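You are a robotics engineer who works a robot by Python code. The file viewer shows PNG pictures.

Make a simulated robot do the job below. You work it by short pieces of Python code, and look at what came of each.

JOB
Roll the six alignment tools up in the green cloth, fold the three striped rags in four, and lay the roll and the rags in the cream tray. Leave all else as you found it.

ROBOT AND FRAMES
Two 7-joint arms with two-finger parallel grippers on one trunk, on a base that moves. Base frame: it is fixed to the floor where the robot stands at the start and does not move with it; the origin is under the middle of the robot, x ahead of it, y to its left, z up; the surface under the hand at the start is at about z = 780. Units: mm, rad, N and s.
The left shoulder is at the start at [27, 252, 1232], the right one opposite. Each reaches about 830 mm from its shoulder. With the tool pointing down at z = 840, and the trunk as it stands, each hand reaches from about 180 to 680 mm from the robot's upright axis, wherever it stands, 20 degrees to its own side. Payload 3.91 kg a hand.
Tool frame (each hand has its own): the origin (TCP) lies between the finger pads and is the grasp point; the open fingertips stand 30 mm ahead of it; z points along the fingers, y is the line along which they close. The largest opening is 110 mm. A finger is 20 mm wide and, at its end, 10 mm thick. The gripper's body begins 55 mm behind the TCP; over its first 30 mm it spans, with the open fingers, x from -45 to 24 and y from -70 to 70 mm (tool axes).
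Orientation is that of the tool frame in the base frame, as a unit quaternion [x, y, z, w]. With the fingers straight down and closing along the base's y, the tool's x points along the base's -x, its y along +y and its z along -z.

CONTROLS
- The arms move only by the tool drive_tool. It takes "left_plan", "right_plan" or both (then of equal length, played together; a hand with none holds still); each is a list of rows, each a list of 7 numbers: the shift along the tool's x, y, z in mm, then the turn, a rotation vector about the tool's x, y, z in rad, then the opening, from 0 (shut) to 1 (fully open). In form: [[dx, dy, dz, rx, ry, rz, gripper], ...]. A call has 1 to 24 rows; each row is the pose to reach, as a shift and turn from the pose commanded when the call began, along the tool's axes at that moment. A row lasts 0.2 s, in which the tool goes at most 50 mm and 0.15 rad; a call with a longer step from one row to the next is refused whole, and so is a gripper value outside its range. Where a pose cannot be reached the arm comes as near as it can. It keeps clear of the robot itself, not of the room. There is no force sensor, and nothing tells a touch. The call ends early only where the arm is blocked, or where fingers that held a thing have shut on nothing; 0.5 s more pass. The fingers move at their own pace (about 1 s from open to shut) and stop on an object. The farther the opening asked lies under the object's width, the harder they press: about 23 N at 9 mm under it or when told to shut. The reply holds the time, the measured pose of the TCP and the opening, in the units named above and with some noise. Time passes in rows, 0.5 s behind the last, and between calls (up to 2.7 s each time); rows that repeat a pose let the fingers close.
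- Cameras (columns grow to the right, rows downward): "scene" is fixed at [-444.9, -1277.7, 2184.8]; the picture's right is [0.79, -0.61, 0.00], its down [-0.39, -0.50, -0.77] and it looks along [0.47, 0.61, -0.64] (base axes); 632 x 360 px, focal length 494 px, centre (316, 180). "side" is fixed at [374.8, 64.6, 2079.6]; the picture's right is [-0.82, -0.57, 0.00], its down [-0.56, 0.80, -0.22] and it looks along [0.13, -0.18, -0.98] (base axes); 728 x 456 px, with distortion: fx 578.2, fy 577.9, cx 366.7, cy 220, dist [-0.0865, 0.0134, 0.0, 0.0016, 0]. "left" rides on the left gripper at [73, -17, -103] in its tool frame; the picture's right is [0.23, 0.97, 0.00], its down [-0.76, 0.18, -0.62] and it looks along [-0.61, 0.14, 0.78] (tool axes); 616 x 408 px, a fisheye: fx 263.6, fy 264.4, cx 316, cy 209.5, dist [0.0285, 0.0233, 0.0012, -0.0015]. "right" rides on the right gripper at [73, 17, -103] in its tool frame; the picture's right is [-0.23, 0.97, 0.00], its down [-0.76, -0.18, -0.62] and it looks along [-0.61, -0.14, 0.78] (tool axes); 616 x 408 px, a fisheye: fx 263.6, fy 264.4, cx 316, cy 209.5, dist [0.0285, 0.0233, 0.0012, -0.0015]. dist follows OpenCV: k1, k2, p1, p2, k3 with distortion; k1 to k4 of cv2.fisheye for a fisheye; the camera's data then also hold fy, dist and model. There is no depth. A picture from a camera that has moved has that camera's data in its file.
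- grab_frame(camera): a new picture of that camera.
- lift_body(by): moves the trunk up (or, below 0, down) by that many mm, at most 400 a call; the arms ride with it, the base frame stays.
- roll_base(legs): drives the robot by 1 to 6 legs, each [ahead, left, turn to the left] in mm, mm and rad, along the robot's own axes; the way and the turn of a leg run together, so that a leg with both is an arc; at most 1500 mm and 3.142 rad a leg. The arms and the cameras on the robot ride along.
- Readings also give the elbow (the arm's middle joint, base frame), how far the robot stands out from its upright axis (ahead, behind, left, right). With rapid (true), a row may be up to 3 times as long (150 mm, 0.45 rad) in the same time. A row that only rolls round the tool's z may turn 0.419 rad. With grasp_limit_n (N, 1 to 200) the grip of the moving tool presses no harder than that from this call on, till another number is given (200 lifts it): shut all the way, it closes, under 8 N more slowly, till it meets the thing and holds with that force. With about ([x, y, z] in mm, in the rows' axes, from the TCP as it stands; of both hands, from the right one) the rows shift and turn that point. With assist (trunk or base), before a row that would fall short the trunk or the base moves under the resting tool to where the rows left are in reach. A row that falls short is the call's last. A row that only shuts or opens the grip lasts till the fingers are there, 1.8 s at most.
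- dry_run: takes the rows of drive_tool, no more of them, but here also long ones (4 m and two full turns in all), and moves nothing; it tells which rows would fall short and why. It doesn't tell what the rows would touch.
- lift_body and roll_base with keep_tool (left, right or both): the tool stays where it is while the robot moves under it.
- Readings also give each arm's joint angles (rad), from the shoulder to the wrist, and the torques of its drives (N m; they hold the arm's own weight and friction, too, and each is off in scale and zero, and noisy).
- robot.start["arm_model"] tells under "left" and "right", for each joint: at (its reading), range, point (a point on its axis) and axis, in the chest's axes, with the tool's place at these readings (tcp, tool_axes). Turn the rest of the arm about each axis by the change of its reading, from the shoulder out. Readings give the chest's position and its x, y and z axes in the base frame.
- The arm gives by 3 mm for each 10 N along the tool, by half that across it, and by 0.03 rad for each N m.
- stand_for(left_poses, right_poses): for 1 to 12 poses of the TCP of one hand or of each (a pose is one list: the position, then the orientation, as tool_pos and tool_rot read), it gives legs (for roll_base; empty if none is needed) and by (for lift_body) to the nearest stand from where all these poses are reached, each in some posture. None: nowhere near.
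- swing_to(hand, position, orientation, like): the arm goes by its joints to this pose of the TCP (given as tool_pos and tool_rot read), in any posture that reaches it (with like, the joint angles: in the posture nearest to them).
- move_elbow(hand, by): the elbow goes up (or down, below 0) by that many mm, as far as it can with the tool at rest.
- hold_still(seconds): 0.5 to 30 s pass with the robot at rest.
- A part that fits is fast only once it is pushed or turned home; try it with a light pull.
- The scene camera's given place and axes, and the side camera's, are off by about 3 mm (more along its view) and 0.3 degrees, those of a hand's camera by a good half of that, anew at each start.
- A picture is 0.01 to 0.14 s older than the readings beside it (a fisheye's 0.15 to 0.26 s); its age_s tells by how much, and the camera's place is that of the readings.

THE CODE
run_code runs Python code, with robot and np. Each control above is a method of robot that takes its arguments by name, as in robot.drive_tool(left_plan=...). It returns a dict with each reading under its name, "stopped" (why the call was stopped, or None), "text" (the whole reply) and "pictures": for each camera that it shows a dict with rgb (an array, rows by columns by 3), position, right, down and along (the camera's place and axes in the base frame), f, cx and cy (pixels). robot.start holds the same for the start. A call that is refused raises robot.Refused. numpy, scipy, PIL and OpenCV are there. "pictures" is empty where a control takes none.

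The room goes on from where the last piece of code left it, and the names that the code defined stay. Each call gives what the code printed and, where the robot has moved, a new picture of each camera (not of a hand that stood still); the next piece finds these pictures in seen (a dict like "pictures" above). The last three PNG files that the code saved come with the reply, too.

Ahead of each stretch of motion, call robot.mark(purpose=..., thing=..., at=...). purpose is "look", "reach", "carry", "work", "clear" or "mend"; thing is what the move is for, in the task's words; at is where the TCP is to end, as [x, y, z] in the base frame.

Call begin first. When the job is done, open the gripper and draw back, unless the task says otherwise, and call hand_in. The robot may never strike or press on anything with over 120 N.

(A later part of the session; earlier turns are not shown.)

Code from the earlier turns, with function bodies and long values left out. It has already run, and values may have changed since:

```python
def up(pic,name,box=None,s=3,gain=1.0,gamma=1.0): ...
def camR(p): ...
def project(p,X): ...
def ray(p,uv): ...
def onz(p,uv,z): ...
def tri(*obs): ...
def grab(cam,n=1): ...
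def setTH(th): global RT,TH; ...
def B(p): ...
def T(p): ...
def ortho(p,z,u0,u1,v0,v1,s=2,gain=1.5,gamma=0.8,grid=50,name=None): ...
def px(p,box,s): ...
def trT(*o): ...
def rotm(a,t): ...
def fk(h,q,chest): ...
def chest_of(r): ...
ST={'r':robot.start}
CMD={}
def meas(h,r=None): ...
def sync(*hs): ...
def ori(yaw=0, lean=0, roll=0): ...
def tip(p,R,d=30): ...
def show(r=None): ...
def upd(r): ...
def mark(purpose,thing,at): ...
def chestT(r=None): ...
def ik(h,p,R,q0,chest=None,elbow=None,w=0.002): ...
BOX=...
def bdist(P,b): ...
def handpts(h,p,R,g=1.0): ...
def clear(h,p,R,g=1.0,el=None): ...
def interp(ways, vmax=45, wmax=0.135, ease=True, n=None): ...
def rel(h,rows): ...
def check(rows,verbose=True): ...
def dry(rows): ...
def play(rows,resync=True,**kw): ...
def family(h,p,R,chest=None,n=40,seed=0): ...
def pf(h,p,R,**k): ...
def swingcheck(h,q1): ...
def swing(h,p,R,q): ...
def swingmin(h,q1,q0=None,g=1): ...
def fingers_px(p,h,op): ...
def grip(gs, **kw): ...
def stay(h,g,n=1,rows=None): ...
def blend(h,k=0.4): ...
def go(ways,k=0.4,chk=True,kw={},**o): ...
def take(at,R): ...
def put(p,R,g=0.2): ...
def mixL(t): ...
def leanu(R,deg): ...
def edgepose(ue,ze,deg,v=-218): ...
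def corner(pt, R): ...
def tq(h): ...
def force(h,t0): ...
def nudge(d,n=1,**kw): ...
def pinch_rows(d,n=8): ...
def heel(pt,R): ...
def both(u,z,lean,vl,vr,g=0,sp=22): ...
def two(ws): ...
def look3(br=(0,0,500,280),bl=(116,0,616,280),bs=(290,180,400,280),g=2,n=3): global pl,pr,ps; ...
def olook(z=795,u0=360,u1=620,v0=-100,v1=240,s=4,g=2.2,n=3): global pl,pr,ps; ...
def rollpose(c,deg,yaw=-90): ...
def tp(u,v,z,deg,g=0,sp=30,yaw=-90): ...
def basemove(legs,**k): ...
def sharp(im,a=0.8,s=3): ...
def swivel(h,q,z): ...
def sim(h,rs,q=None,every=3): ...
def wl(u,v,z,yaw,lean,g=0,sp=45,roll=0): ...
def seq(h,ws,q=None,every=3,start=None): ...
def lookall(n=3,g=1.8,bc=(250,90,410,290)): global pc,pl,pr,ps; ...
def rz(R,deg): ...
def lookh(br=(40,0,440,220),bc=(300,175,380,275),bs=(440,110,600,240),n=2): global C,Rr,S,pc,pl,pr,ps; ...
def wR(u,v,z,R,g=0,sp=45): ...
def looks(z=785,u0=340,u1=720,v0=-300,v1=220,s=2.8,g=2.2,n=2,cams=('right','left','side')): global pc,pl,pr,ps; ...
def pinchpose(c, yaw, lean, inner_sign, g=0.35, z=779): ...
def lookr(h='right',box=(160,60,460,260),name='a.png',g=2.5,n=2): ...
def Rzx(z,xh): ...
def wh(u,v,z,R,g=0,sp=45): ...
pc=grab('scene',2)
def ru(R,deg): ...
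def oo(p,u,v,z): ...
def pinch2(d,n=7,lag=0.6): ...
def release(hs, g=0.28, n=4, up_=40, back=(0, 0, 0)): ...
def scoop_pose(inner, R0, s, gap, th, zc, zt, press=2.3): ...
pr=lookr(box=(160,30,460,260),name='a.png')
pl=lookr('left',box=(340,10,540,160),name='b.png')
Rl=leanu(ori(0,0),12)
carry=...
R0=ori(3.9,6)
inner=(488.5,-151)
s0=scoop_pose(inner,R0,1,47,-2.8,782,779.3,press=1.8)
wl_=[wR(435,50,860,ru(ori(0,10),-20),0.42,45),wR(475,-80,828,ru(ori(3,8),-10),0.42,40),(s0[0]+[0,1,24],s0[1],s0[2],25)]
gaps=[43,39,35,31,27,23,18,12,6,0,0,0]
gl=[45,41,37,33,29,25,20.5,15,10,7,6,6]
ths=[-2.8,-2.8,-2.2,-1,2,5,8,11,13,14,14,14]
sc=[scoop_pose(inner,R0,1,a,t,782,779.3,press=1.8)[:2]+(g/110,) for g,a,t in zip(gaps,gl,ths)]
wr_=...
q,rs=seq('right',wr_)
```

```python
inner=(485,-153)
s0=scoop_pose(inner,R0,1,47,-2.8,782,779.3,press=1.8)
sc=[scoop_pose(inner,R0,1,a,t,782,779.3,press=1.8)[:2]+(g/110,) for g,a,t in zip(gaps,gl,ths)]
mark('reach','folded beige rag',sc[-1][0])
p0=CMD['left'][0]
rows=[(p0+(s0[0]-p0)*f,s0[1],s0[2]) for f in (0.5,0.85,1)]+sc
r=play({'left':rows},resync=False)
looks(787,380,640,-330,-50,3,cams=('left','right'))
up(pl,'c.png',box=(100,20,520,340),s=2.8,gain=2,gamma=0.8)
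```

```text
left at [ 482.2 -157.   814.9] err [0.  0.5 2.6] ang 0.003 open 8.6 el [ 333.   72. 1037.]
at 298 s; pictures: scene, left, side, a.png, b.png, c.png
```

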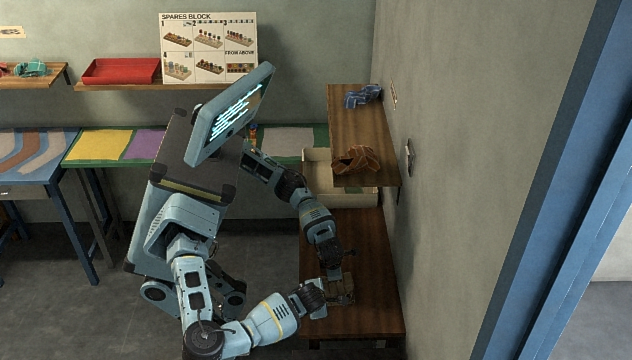

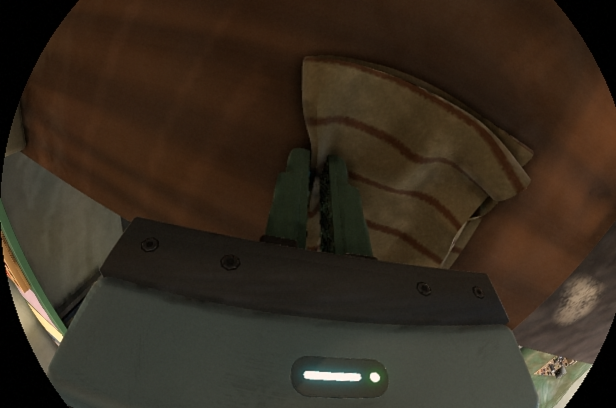

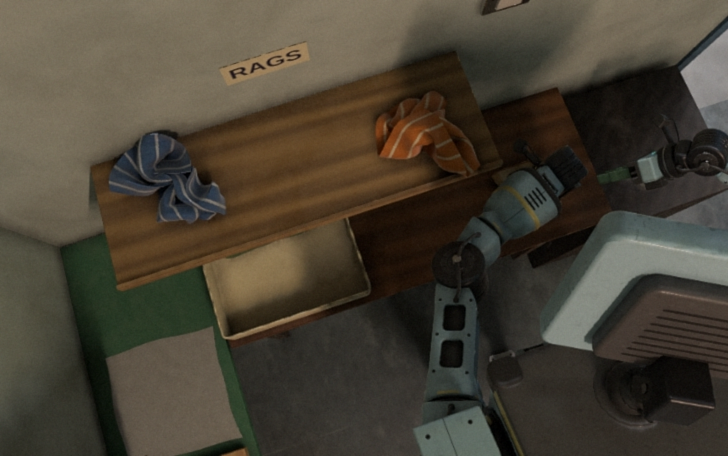

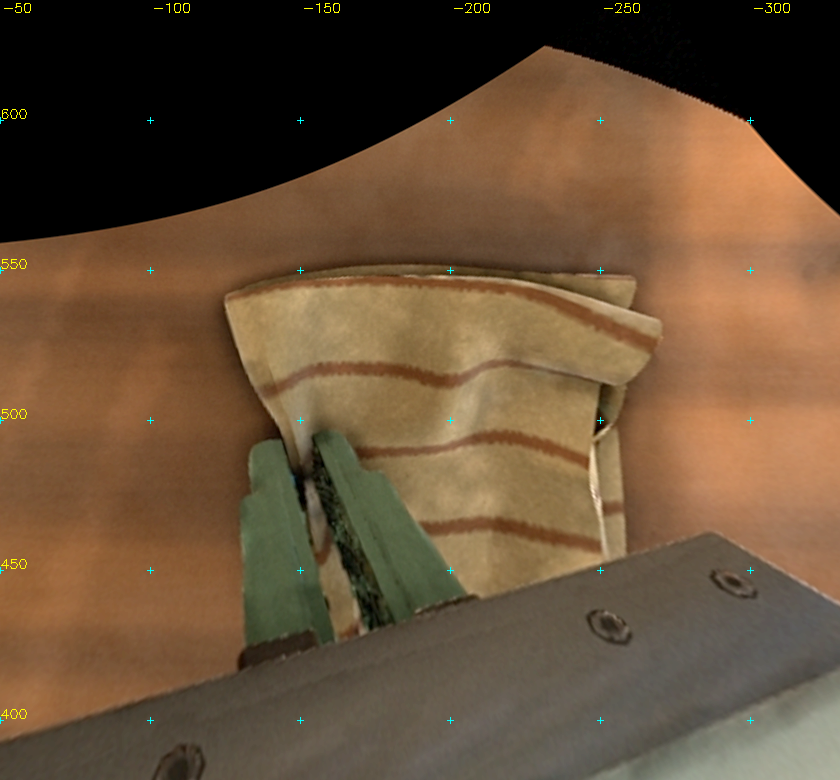

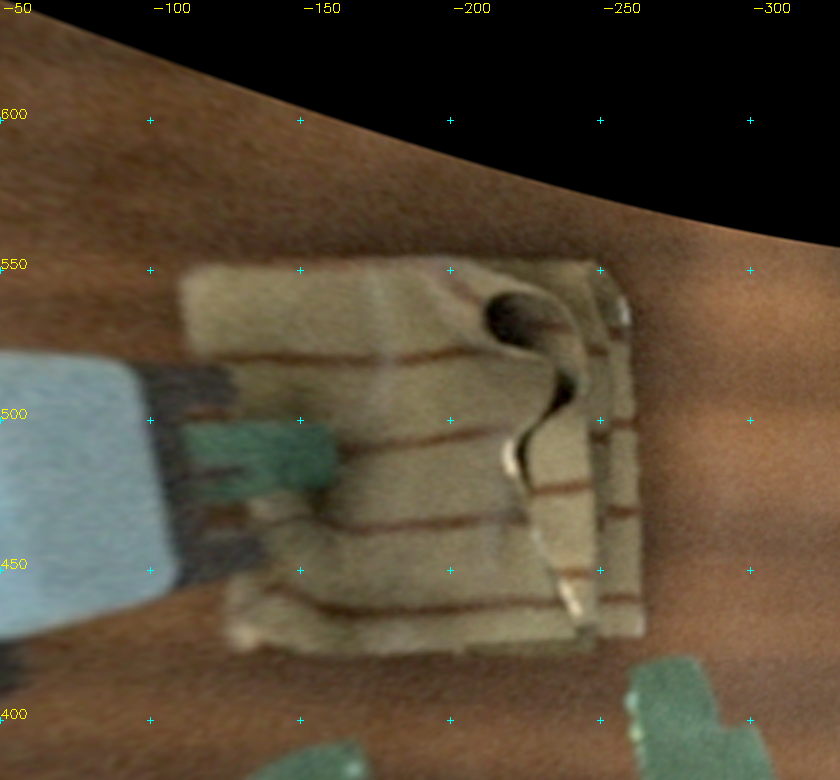

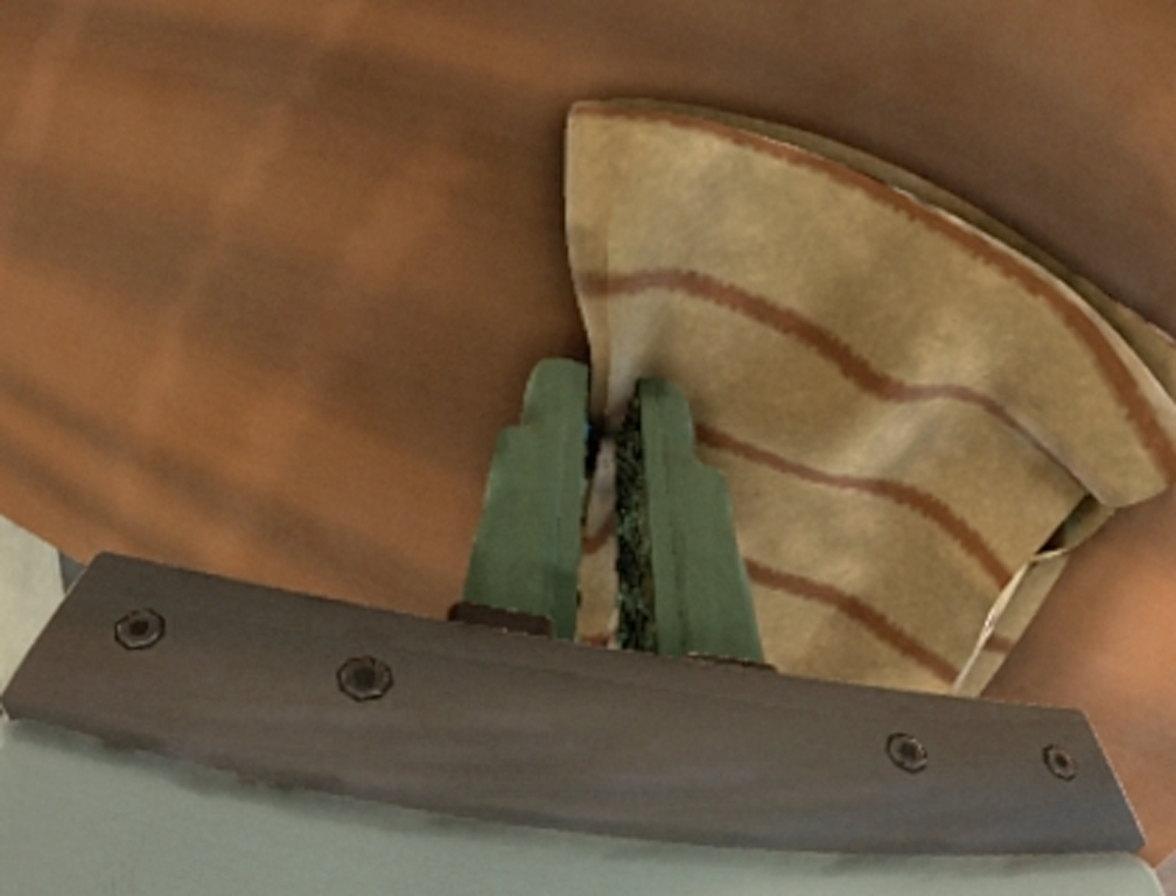

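```python
mark('carry','folded beige rag',(460,505,825))
w=[wR(483,-146,800,ru(ori(3.5,6),9),0,14),wR(476,-128,845,ru(ori(3,8),-3),0,25),wR(466,-95,895,ru(ori(1,11),-14),0,30),wR(460,-55,918,ru(Rl,-20),0,30)]
r=go({'left':w})
looks(787,380,640,-330,-50,3,cams=())
up(pl,'a.png',box=(100,20,520,340),s=2.8,gain=2,gamma=0.8)
up(pr,'b.png',box=(120,10,360,190),s=5,gain=2.5,gamma=0.8)
up(pc,'c.png',box=(270,190,390,300),s=8,gain=2.2,gamma=0.8)
```

```text
left 9 rows ikerr 0.0 {'shelf': 10, 'lip': 10, 'tips': 5} q [ 1.45  0.36 -1.12  1.96 -2.12  1.58  1.41] el [ 339.  299. 1015.]
left at [453.5 -44.5 946.4] err [-0.3  0.5  0.8] ang 0.007 open 7.7 el [ 341.  301. 1018.]
at 302 s; pictures: scene, left, side, a.png, b.png, c.png
```

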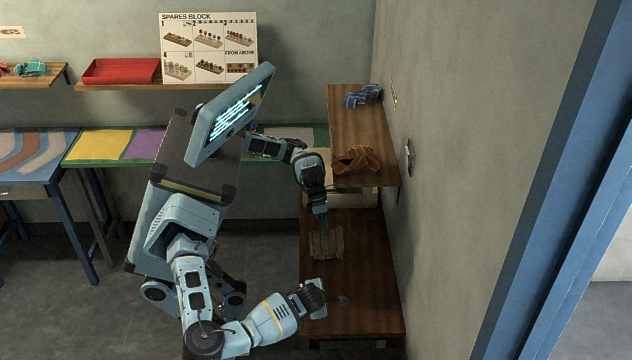

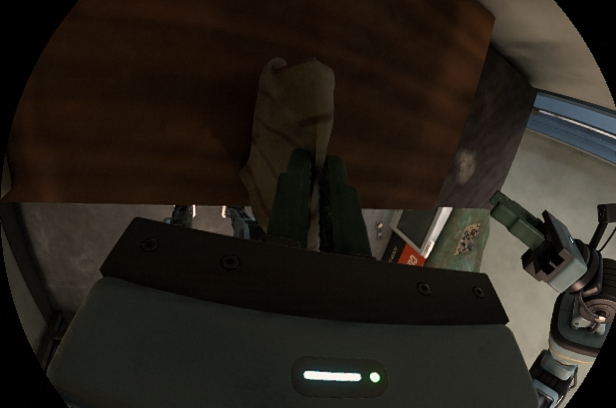

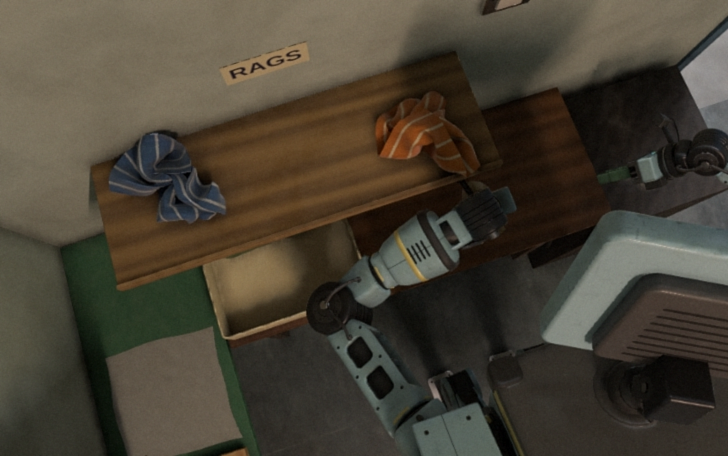

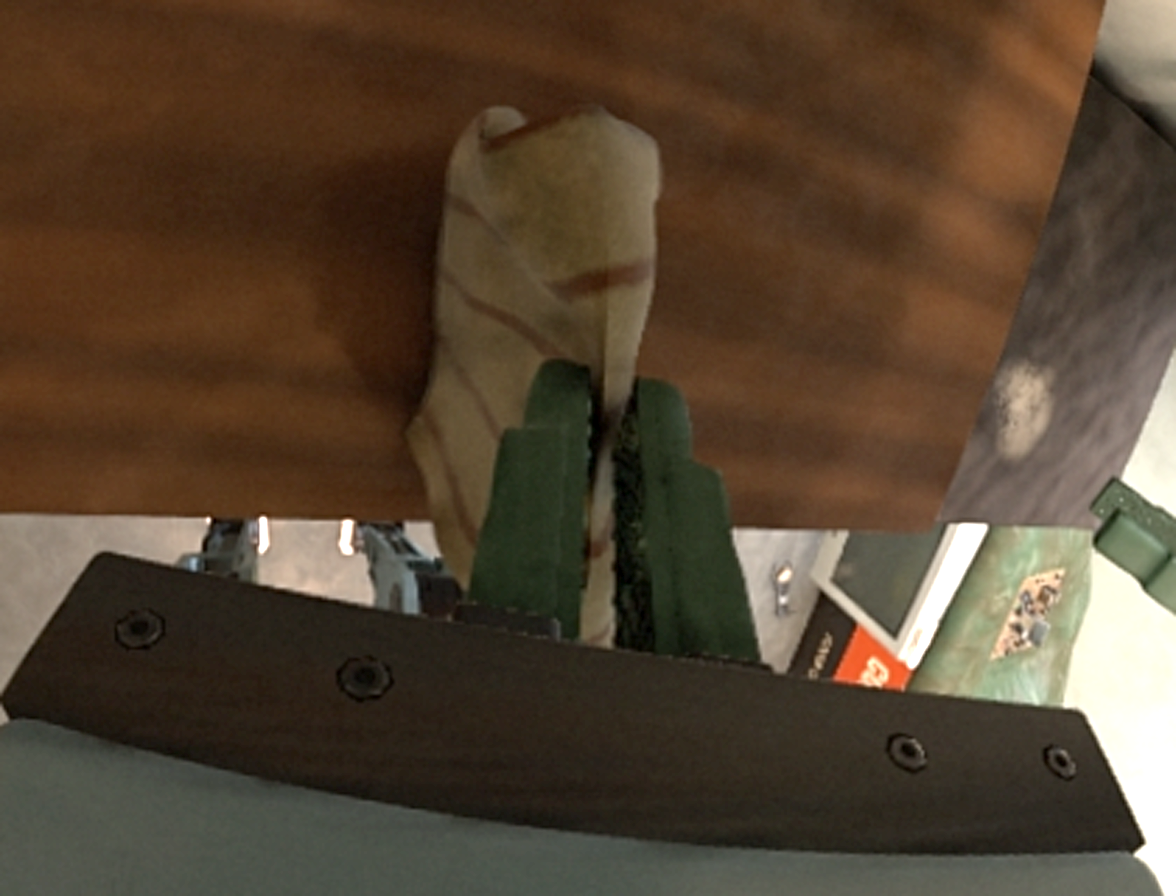

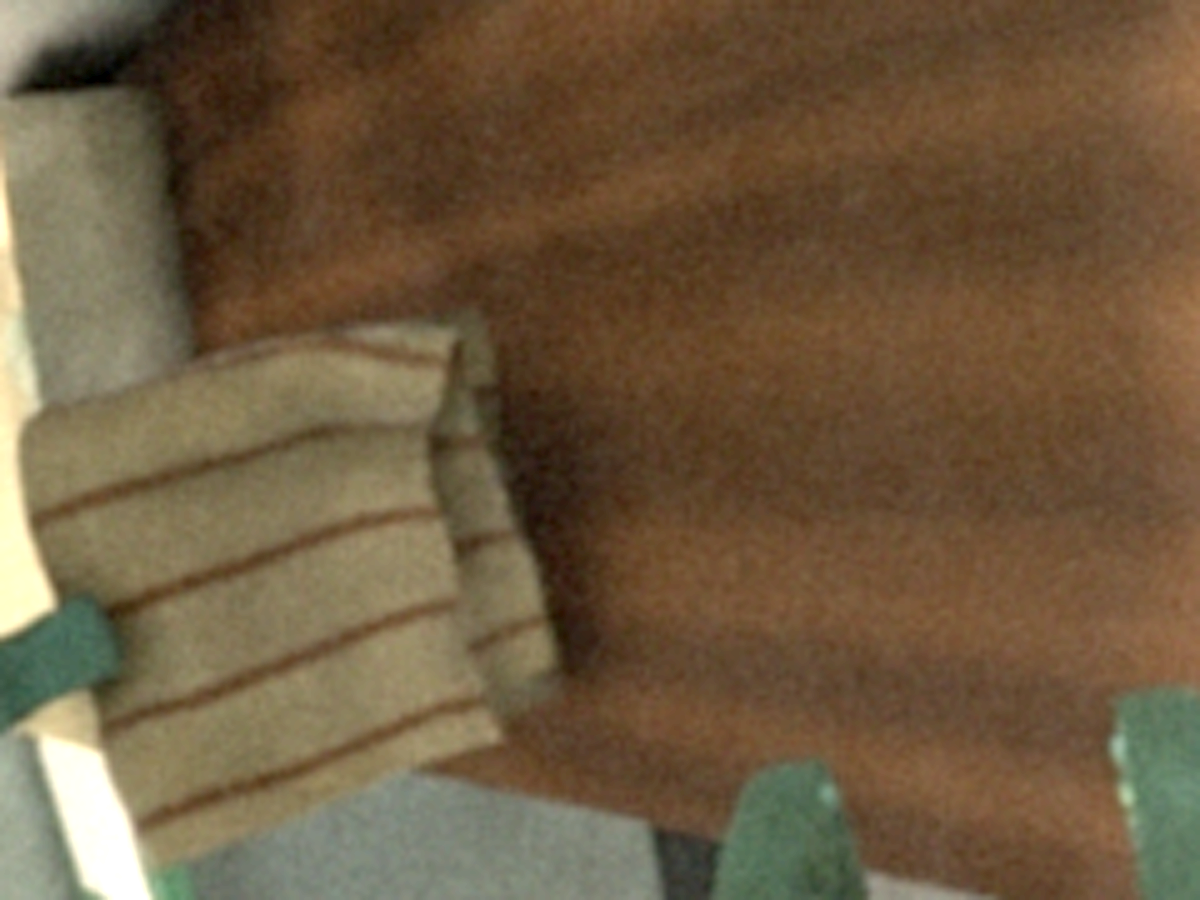

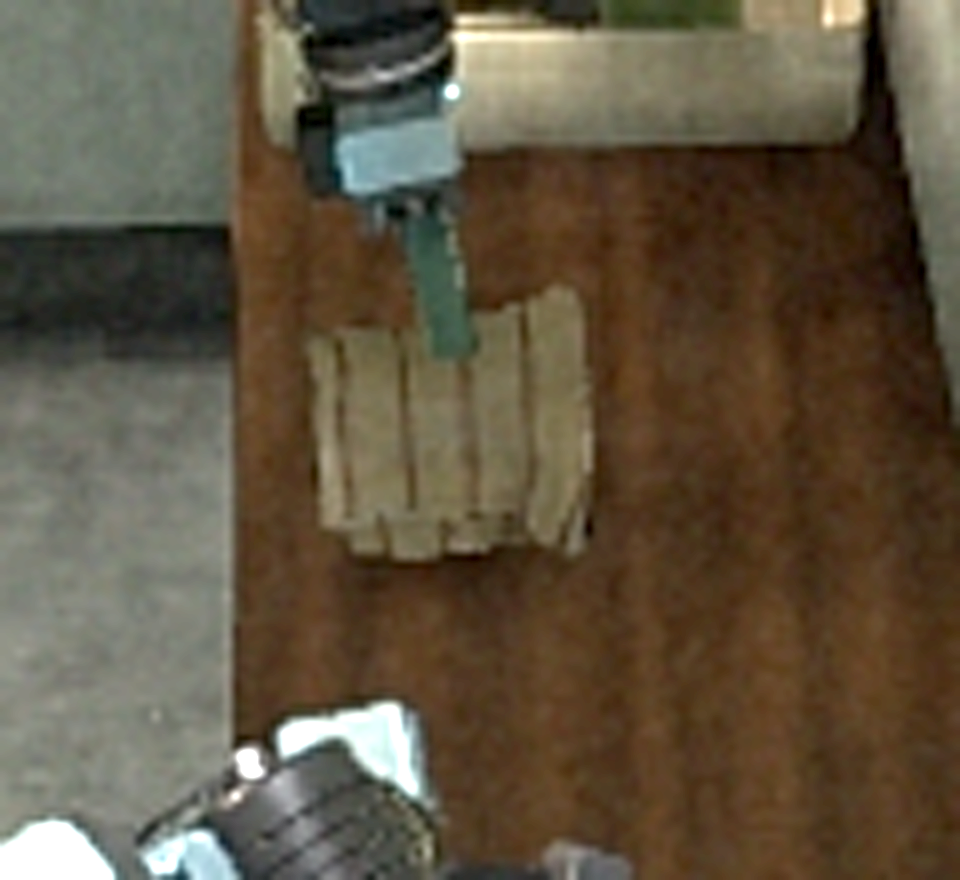

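```python
w=[wR(458,60,936,ru(Rl,-30),0,45),wR(458,200,942,ru(Rl,-34),0,40),wR(458,320,936,ru(Rl,-32),0,32),wR(460,385,903,ru(Rl,-28),0,28),wR(461,425,872,ru(Rl,-25),0,22)]
r=go({'left':w})
looks(785,350,700,200,600,2.5,cams=('left','side'))
up(pl,'c.png',box=(0,0,616,408),s=2,gain=2,gamma=0.8)
```

```text
left 16 rows ikerr 0.0 {'shelf': 18, 'trayL': 59, 'trayF': 55, 'lshelf': 24, 'lip': 18} q [ 0.94  1.42 -0.7   1.63 -1.28  1.15  0.08] el [ 112.  533. 1120.]
left at [455.2 437.2 898.6] err [ 0.4 -0.2  0. ] ang 0.005 open 7.6 el [ 112.  532. 1118.]
at 306 s; pictures: scene, left, side, a.png, b.png, c.png
```

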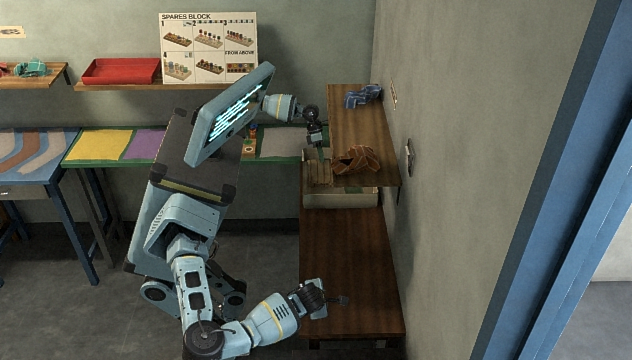

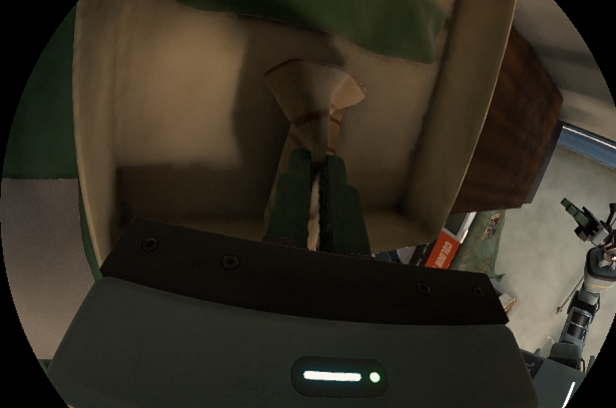

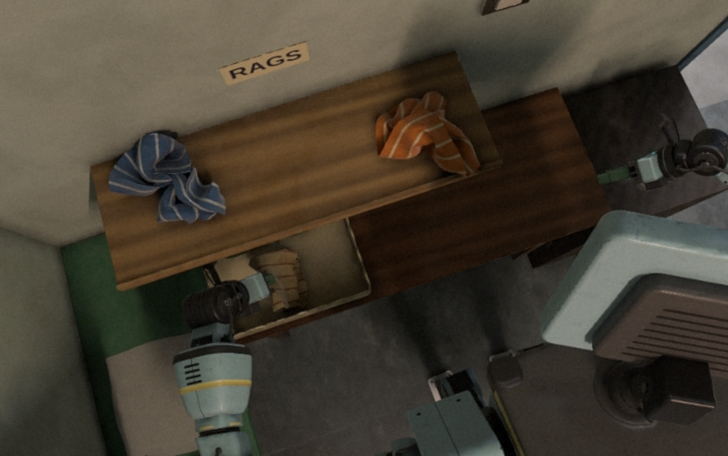

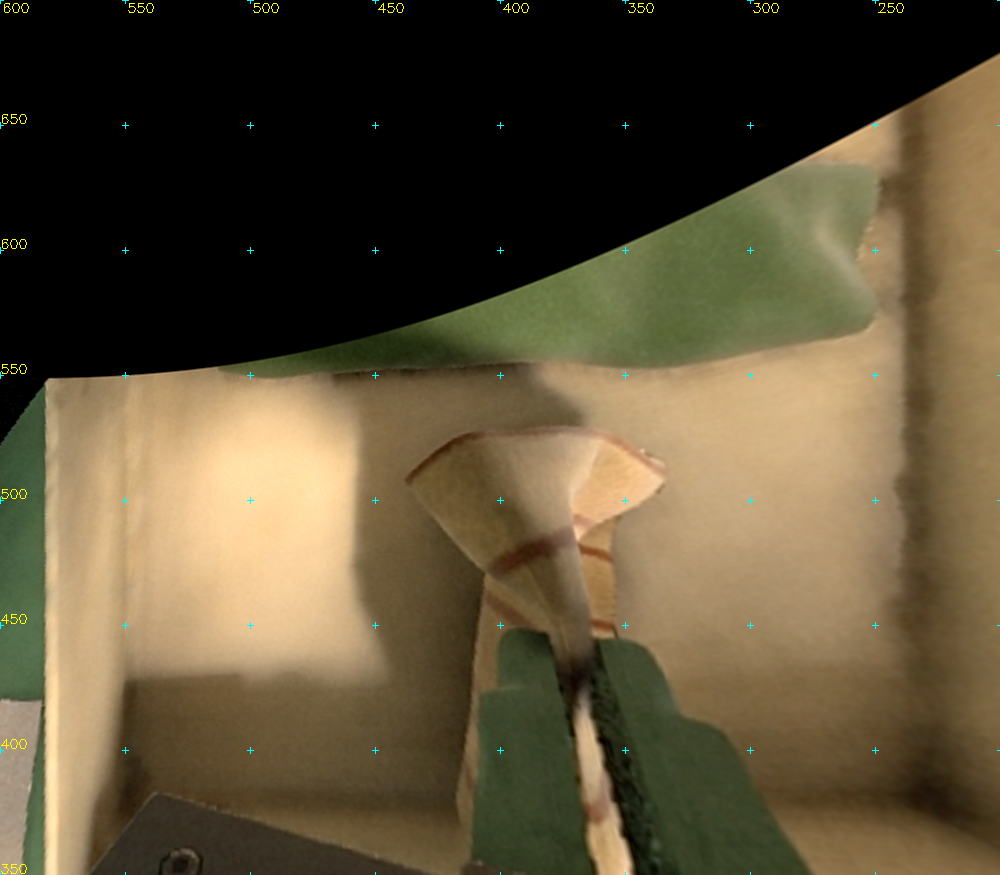

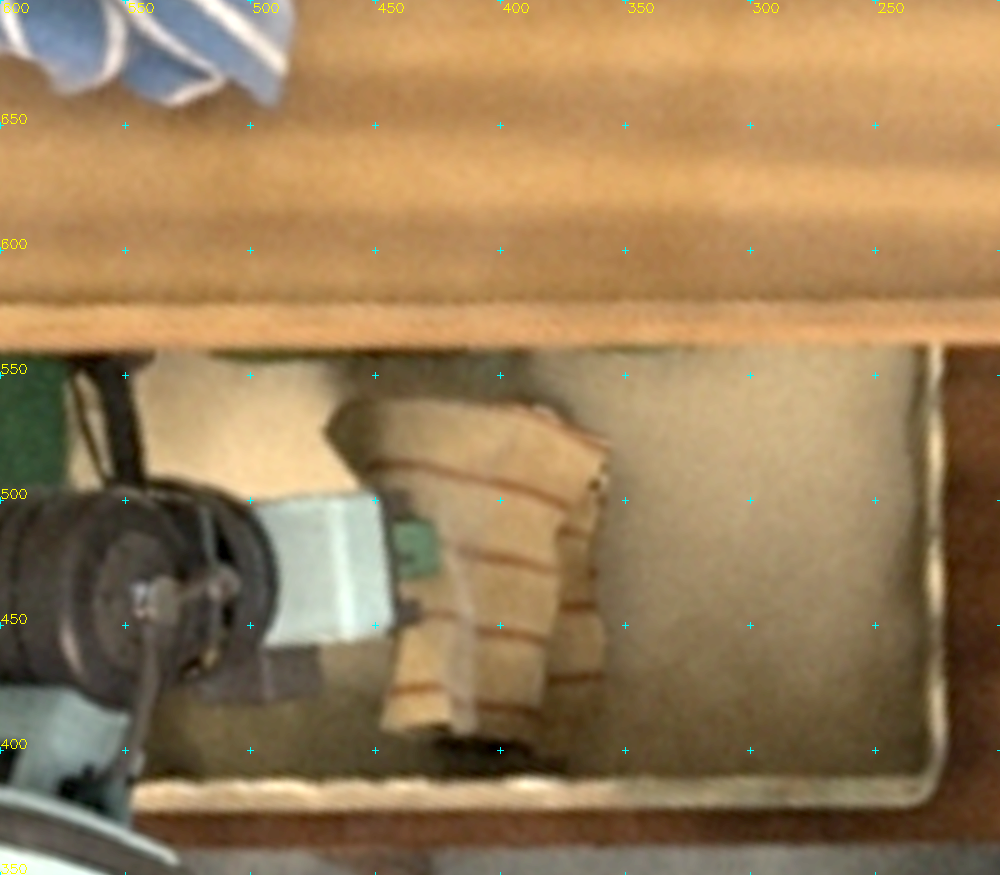

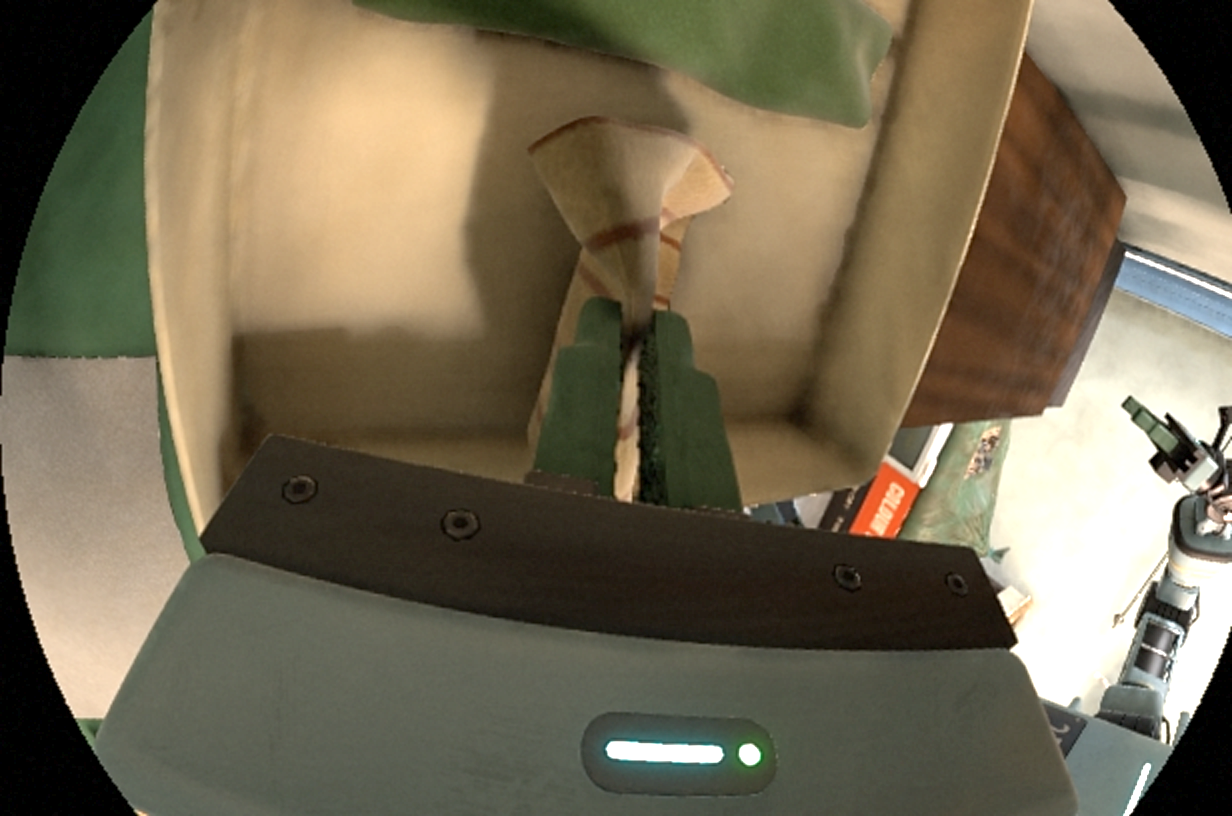

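```python
Re=ru(leanu(ori(0,0),7),-23)
w=[wR(462,465,835,ru(leanu(ori(0,0),10),-25),0,22),wR(464,494,812,ru(leanu(ori(0,0),8),-24),0,18),wR(465,509,803,Re,0,12)]
r=go({'left':w},k=0)
mark('clear','folded beige rag',(440,520,905))
p,R=CMD['left']
rows=[(p,R,0.1),(p,R,0.2),(p+[0,0,3],R,0.22),(p-12*R[:,2],R,0.22),(p-35*R[:,2]+[0,-2,5],R,0.22),(p-60*R[:,2]+[-4,-6,15],R,0.22),(p-72*R[:,2]+[-8,-10,22],R,0.22)]
check({'left':rows})
r=play({'left':rows})
looks(790,350,700,200,600,2.5,cams=('left','side'))
up(pl,'c.png',box=(100,20,520,340),s=2.8,gain=2,gamma=0.8)
```

```text
left 7 rows ikerr 0.0 {'shelf': 34, 'trayL': 8, 'trayF': 27, 'lshelf': 26, 'green': 18, 'lip': 34, 'tips': 18} q [ 1.    1.23 -0.72  1.16 -1.36  1.33 -0.24] el [ 148.  514. 1072.]
left at [462.5 520.4 831.2] err [ 1.2 -0.2  0.8] ang 0.004 open 7.6 el [ 149.  513. 1070.]
left 7 rows ikerr 0.0 {'shelf': 14, 'trayL': -5, 'trayF': 31, 'lshelf': 12, 'green': 13, 'lip': 14, 'tips': 14} q [ 1.05  1.38 -0.66  1.27 -1.3   1.46 -0.19] el [ 125.  529. 1115.]
left at [445.7 538.5 919. ] err [ 1.2 -0.1  0.8] ang 0.006 open 24.8 el [ 127.  528. 1114.]
at 310 s; pictures: scene, left, side, a.png, b.png, c.png
```

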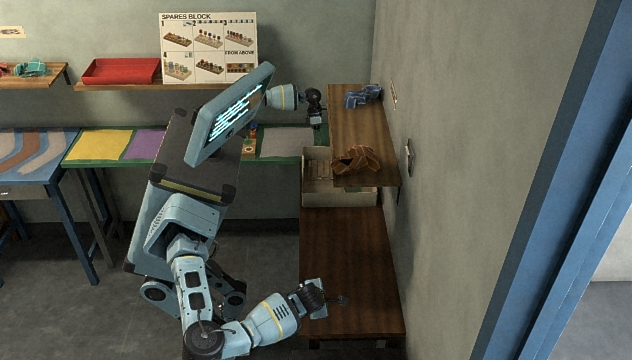

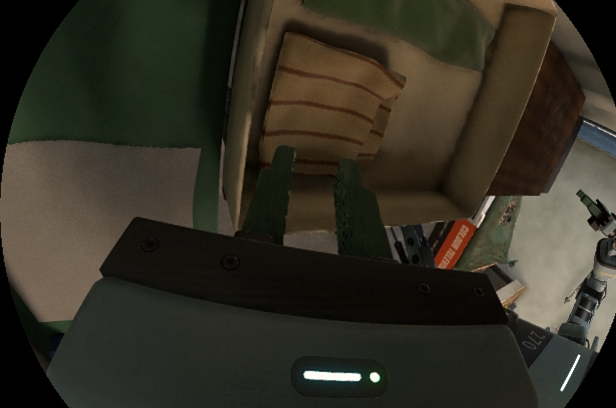

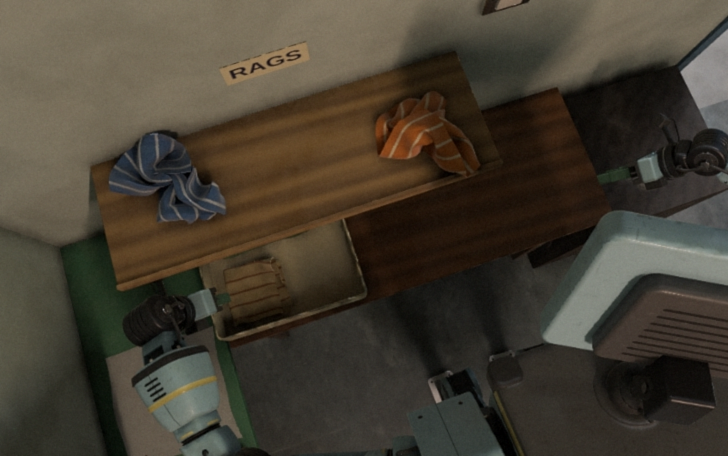

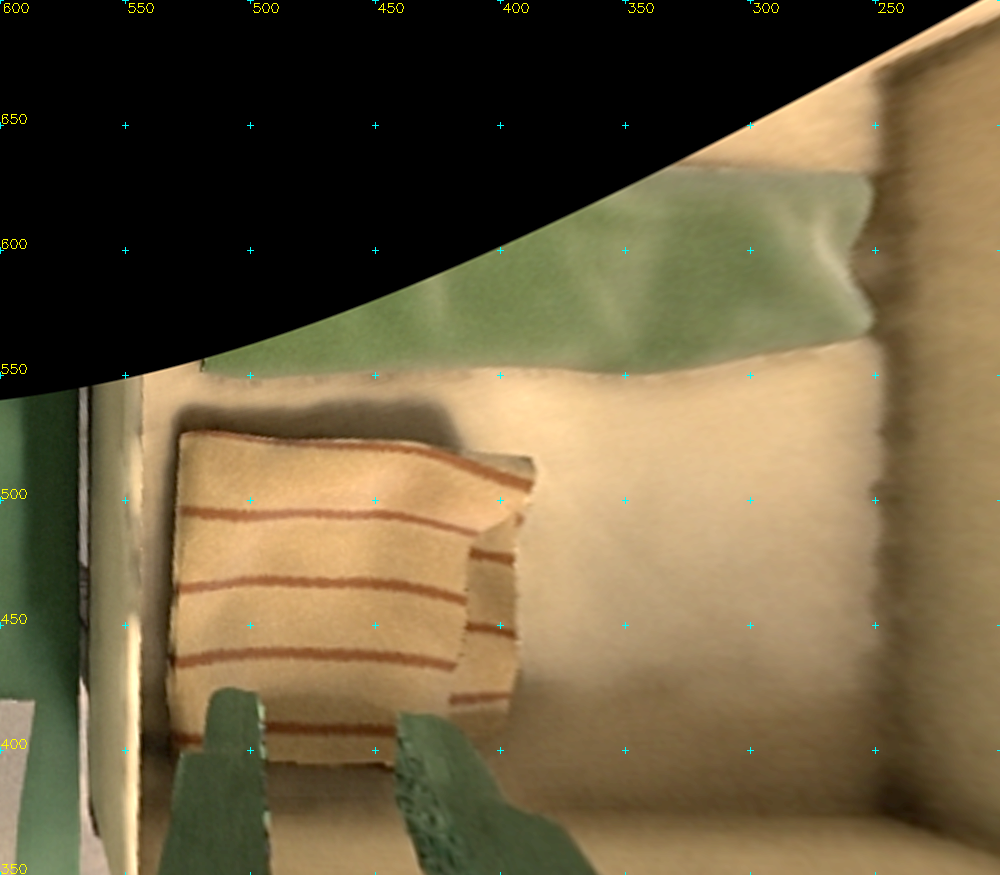

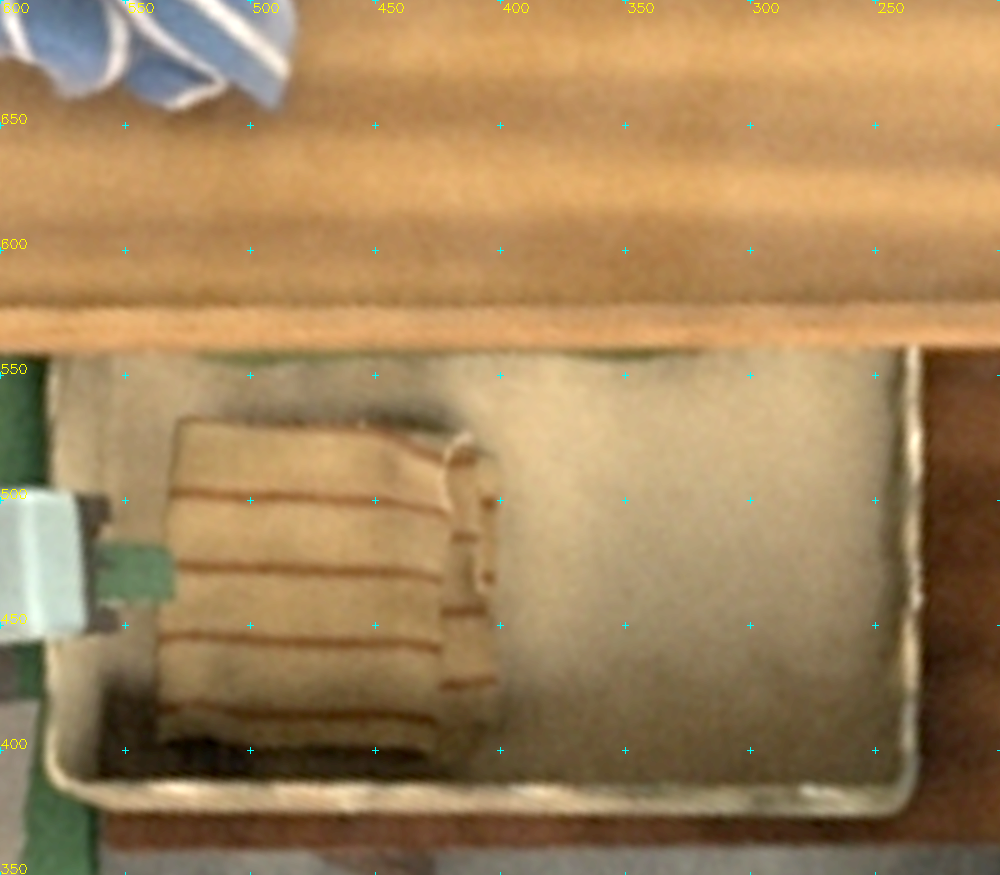

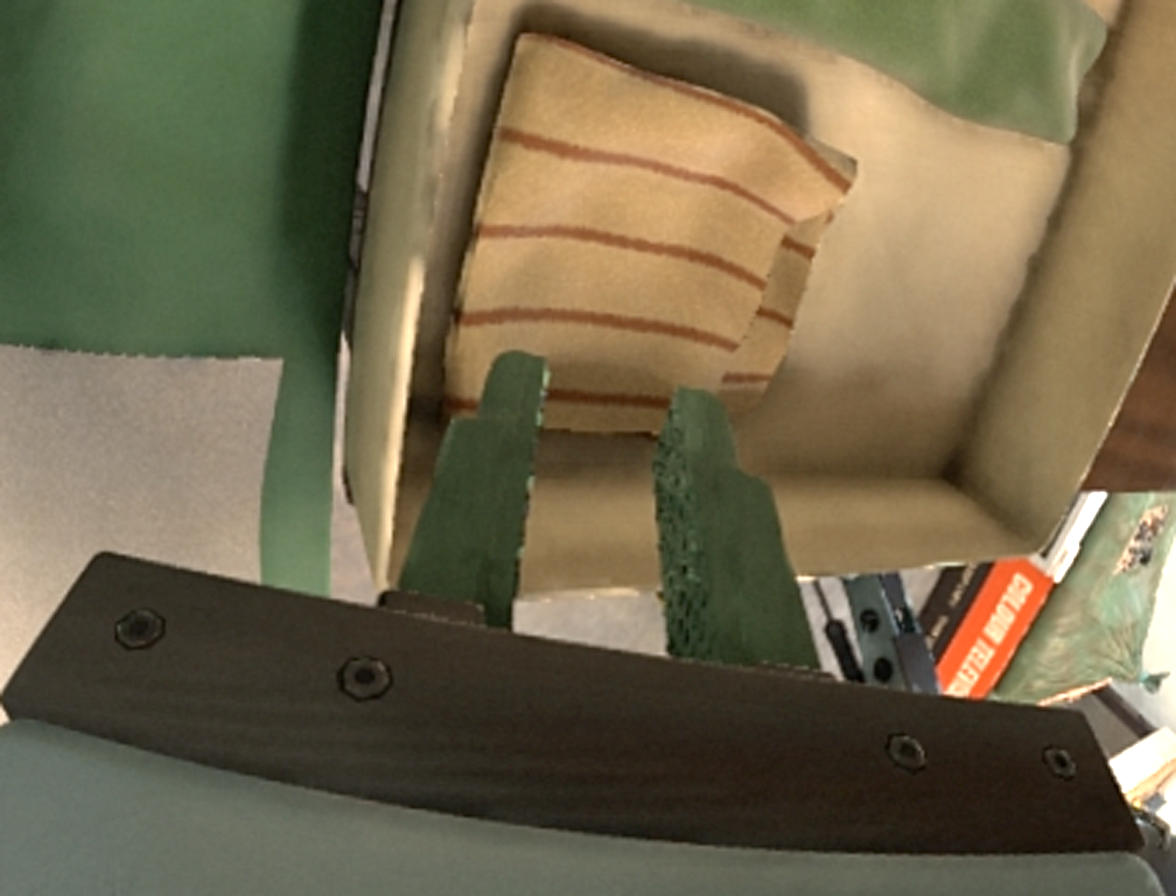

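```python
for k in ('trayR','trayL','trayF','trayB'):
    lo,hi=BOX[k]; BOX[k]=([lo[0]-1,lo[1]+8,lo[2]],[hi[0]-1,hi[1]+8,hi[2]])
ps=grab('side',10); pc=grab('scene',10)
ortho(ps,1150,460,720,-40,220,s=4,gain=1.7,name='a.png')
ortho(ps,1150,480,740,390,650,s=4,gain=1.9,name='b.png')
a=up(pc,'c.png',box=(325,75,395,185),s=10,gain=1.7,gamma=0.8)
print(T([0,0,0]),T([100,0,0]))
print(ST['r']['text'][:1500])
```

```text
[0. 0. 0.] [80.20957579 59.71954414  0.        ]
time_s: 309.8
left_tool_pos: [679.1, 165.7, 919.0]
left_tool_rot: [0.932, -0.297, -0.007, 0.205]
left_opening: 24.8
left_joint angles: [1.052, 1.372, -0.654, 1.267, -1.307, 1.471, -0.185]
left_joint torques: [9.85, 15.66, 7.23, 1.06, 0.35, -0.04, 0.04]
left_elbow: [416.9, 348.0, 1113.9]
right_tool_pos: [146.5, -530.9, 927.7]
right_tool_rot: [0.904, -0.264, 0.211, -0.261]
right_opening: 31.4
right_joint angles: [1.36, 1.358, -1.164, 2.042, -1.318, 0.899, 0.408]
right_joint torques: [10.5, 10.46, 7.88, 1.07, 0.33, -0.42, 0.01]
right_elbow: [-257.0, -579.0, 1119.9]
left joints allow a turn about the tool's z of: [2.793, -3.142]
trunk travel left (down, up): [-428.0, 87.0]
robot x, y, heading: [-28.4, -37.1, -0.644]
stands out: [530.0, 280.0, 720.0, 640.0]
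chest position: [2.9, -58.8, 1175.2]
chest axes: [[0.7325, -0.5491, -0.4024], [0.5998, 0.8001, 0.0], [0.322, -0.2414, 0.9155]]
at 310 s; pictures: a.png, b.png, c.png
```

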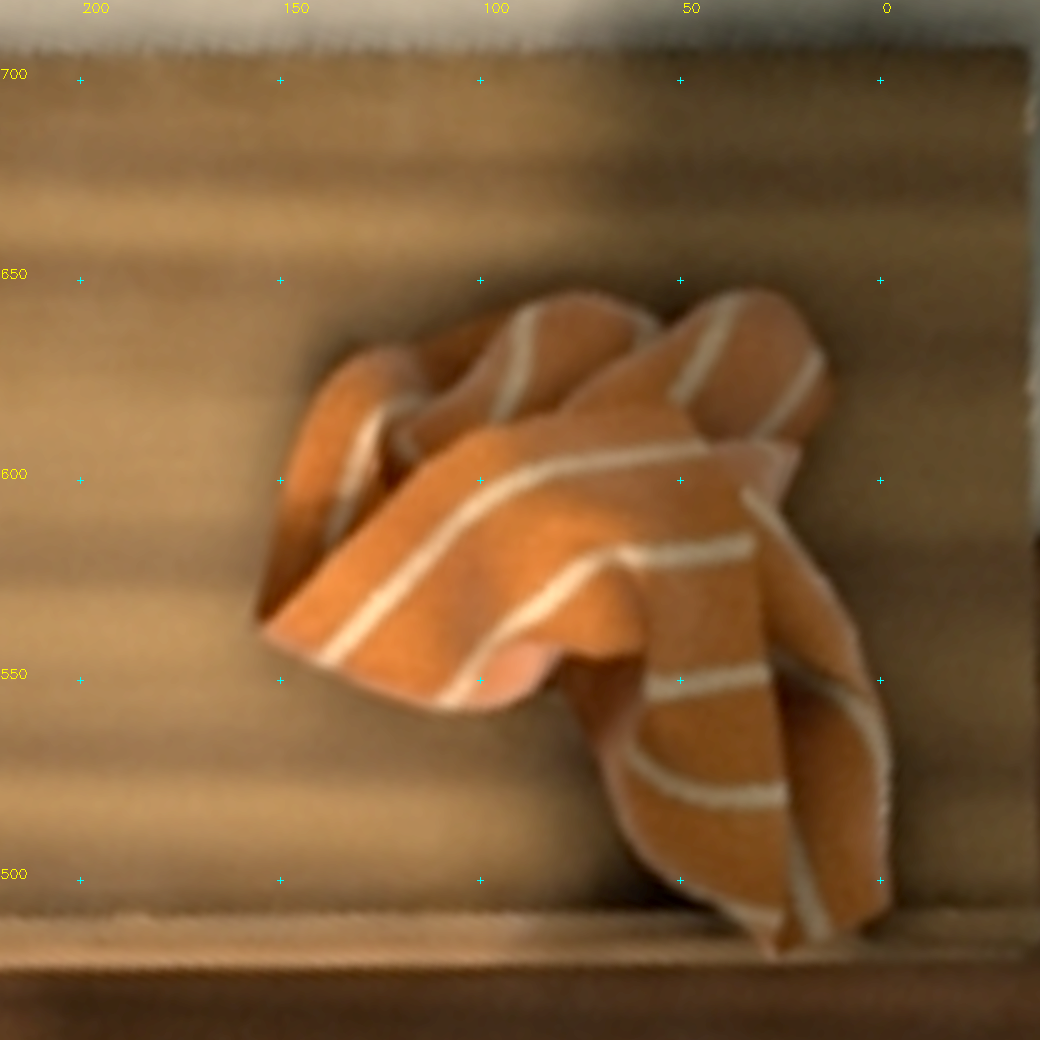

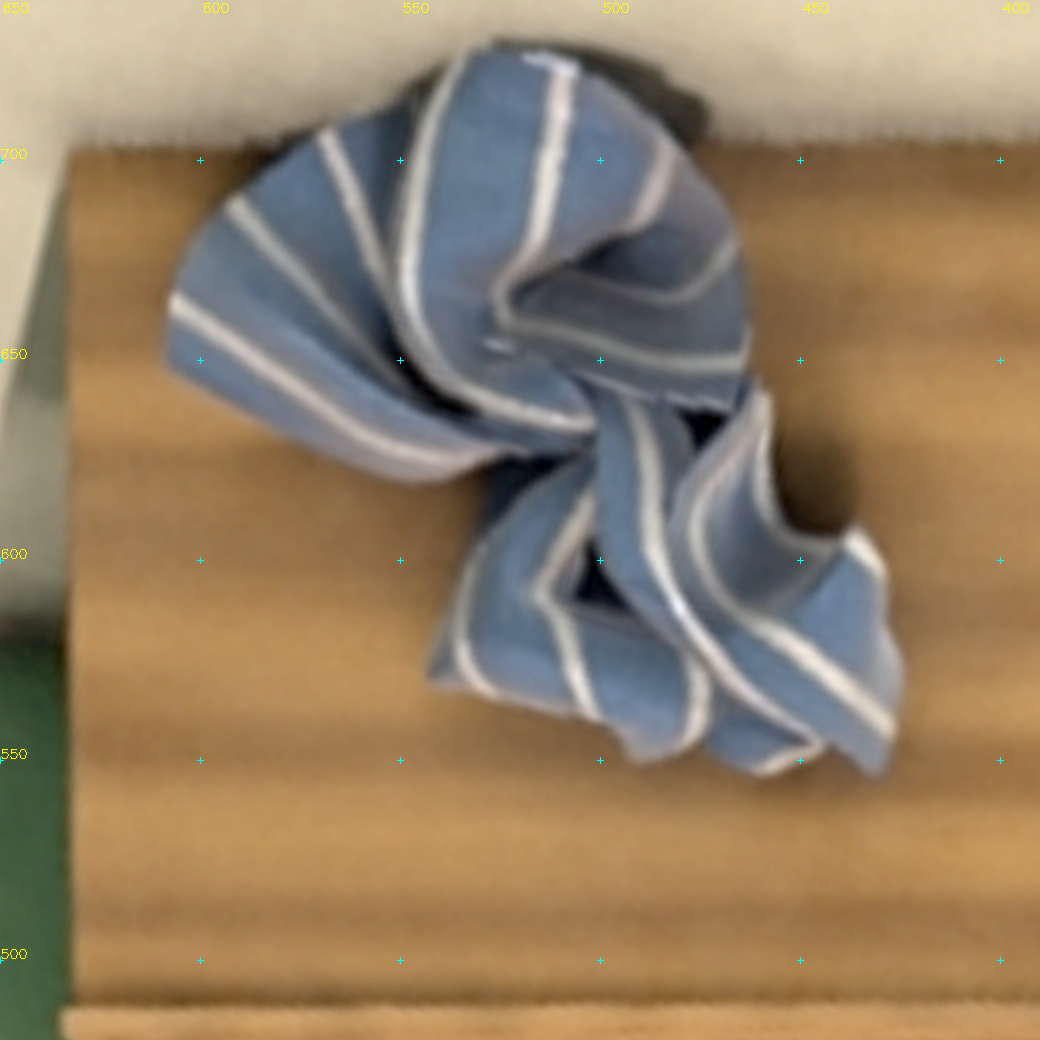

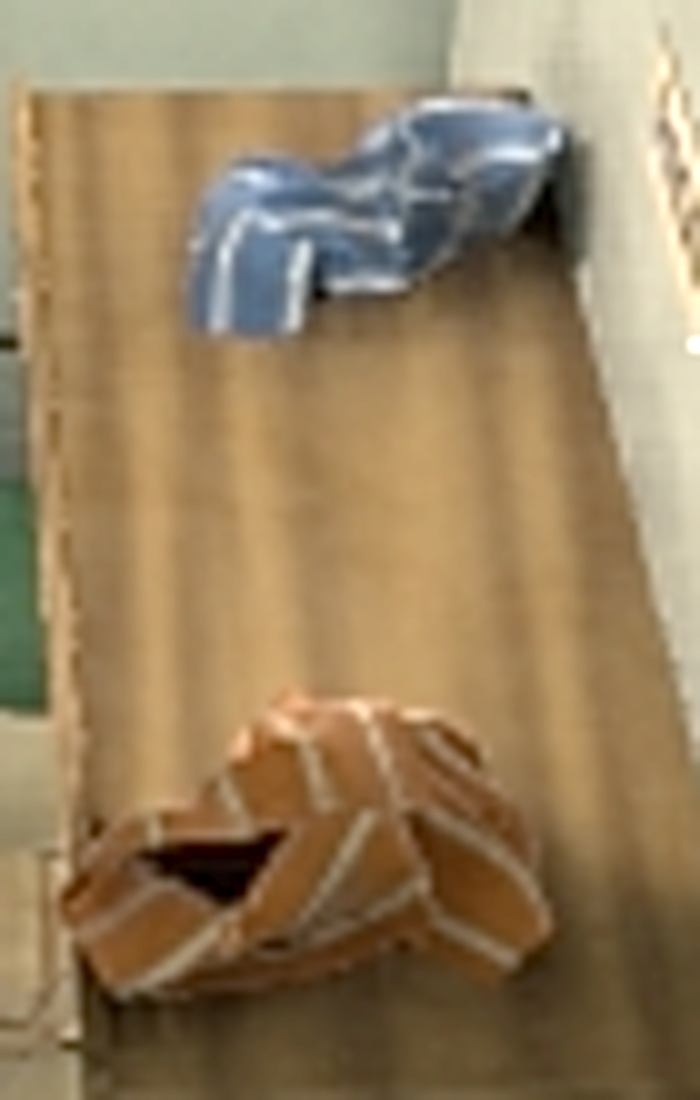

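```python
pq=px(pc,(325,75,395,185),10)
for nm,a,b in [('top corner',(620,50),(405,815)),('sa end',(608,42),(385,800)),('sb end',(583,32),(325,812)),('sc',(552,28),(243,830)),('sd',(522,25),(158,842)),('tip',(482,27),(66,905)),('flap',(608,21),(425,885)),('far right',(623,12),(505,985)),('c',(495,-2),(122,995))]:
    print(nm,trT(oo(ps,a[0],a[1],1150),pq(*b)))
w=[wR(445,-270,1030,ru(ori(15,28),15),0.3,45),wR(470,-190,1180,ori(30,48),0.3,45),wR(530,-30,1240,ori(40,58),0.3,40)]
q,rs=seq('right',w)
```

```text
top corner (array([ 600.7,   57.3, 1181.1]), [[1.6, 3.8], [1.9, -0.7]])
sa end (array([ 589.5,   52. , 1189.9]), [[0.8, 1.9], [0.9, -0.3]])
sb end (array([ 567. ,   42.8, 1191.3]), [[0.4, 1.0], [0.5, -0.2]])
sc (array([ 538.9,   37.9, 1187.5]), [[0.3, 0.8], [0.4, -0.1]])
sd (array([ 510.4,   34.5, 1185.4]), [[0.4, 0.9], [0.5, -0.1]])
tip (array([ 478.7,   30.2, 1162. ]), [[0.1, 0.3], [0.1, -0.0]])
flap (array([ 599.3,   26.9, 1171.7]), [[0.1, 0.3], [0.2, -0.1]])
far right (array([ 626.1,    9.7, 1141.8]), [[0.0, 0.0], [0.0, -0.0]])
c (array([ 495.6,   -2.4, 1148.7]), [[-0.1, -0.2], [-0.1, 0.0]])
   0 [ 433. -331.  945.] [ 1.4   1.37 -1.15  2.12 -1.43  0.92  0.53] [ 139. -618. 1125.] 0.0
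   3 [ 431. -279. 1057.] [ 1.67  1.22 -1.05  2.37 -1.76  1.26  0.94] [ 190. -602. 1139.] 0.0
   6 [ 444. -222. 1177.] [ 1.95  0.98 -0.98  2.33 -1.78  1.45  0.88] [ 262. -560. 1177.] 0.0
   9 [ 472. -139. 1236.] [ 2.07  0.7  -1.02  2.18 -1.89  1.45  0.83] [ 322. -495. 1206.] 0.0
   12 [ 511.  -46. 1256.] [ 2.08  0.46 -1.07  1.95 -2.01  1.32  0.8 ] [ 362. -421. 1212.] 0.0
  min {}
at 310 s; pictures: none, as the robot has not moved
```

```python
mark('reach','orange striped rag',w[-1][0])
r=go({'right':w})
pr=grab('right',6)
up(pr,'a.png',box=(150,0,450,240),s=4,gain=2,gamma=0.8)
ortho(pr,1175,460,720,-40,220,s=4,gain=2,name='b.png')
```

```text
right 13 rows ikerr 0.0 {} q [ 2.08  0.46 -1.07  1.95 -2.01  1.32  0.8 ] el [ 362. -421. 1212.]
right at [ 512.1  -45.7 1255.4] err [ 1.6  0.7 -0.5] ang 0.002 open 31.4 el [ 363. -420. 1211.]
at 313 s; pictures: scene, right, side, a.png, b.png
```

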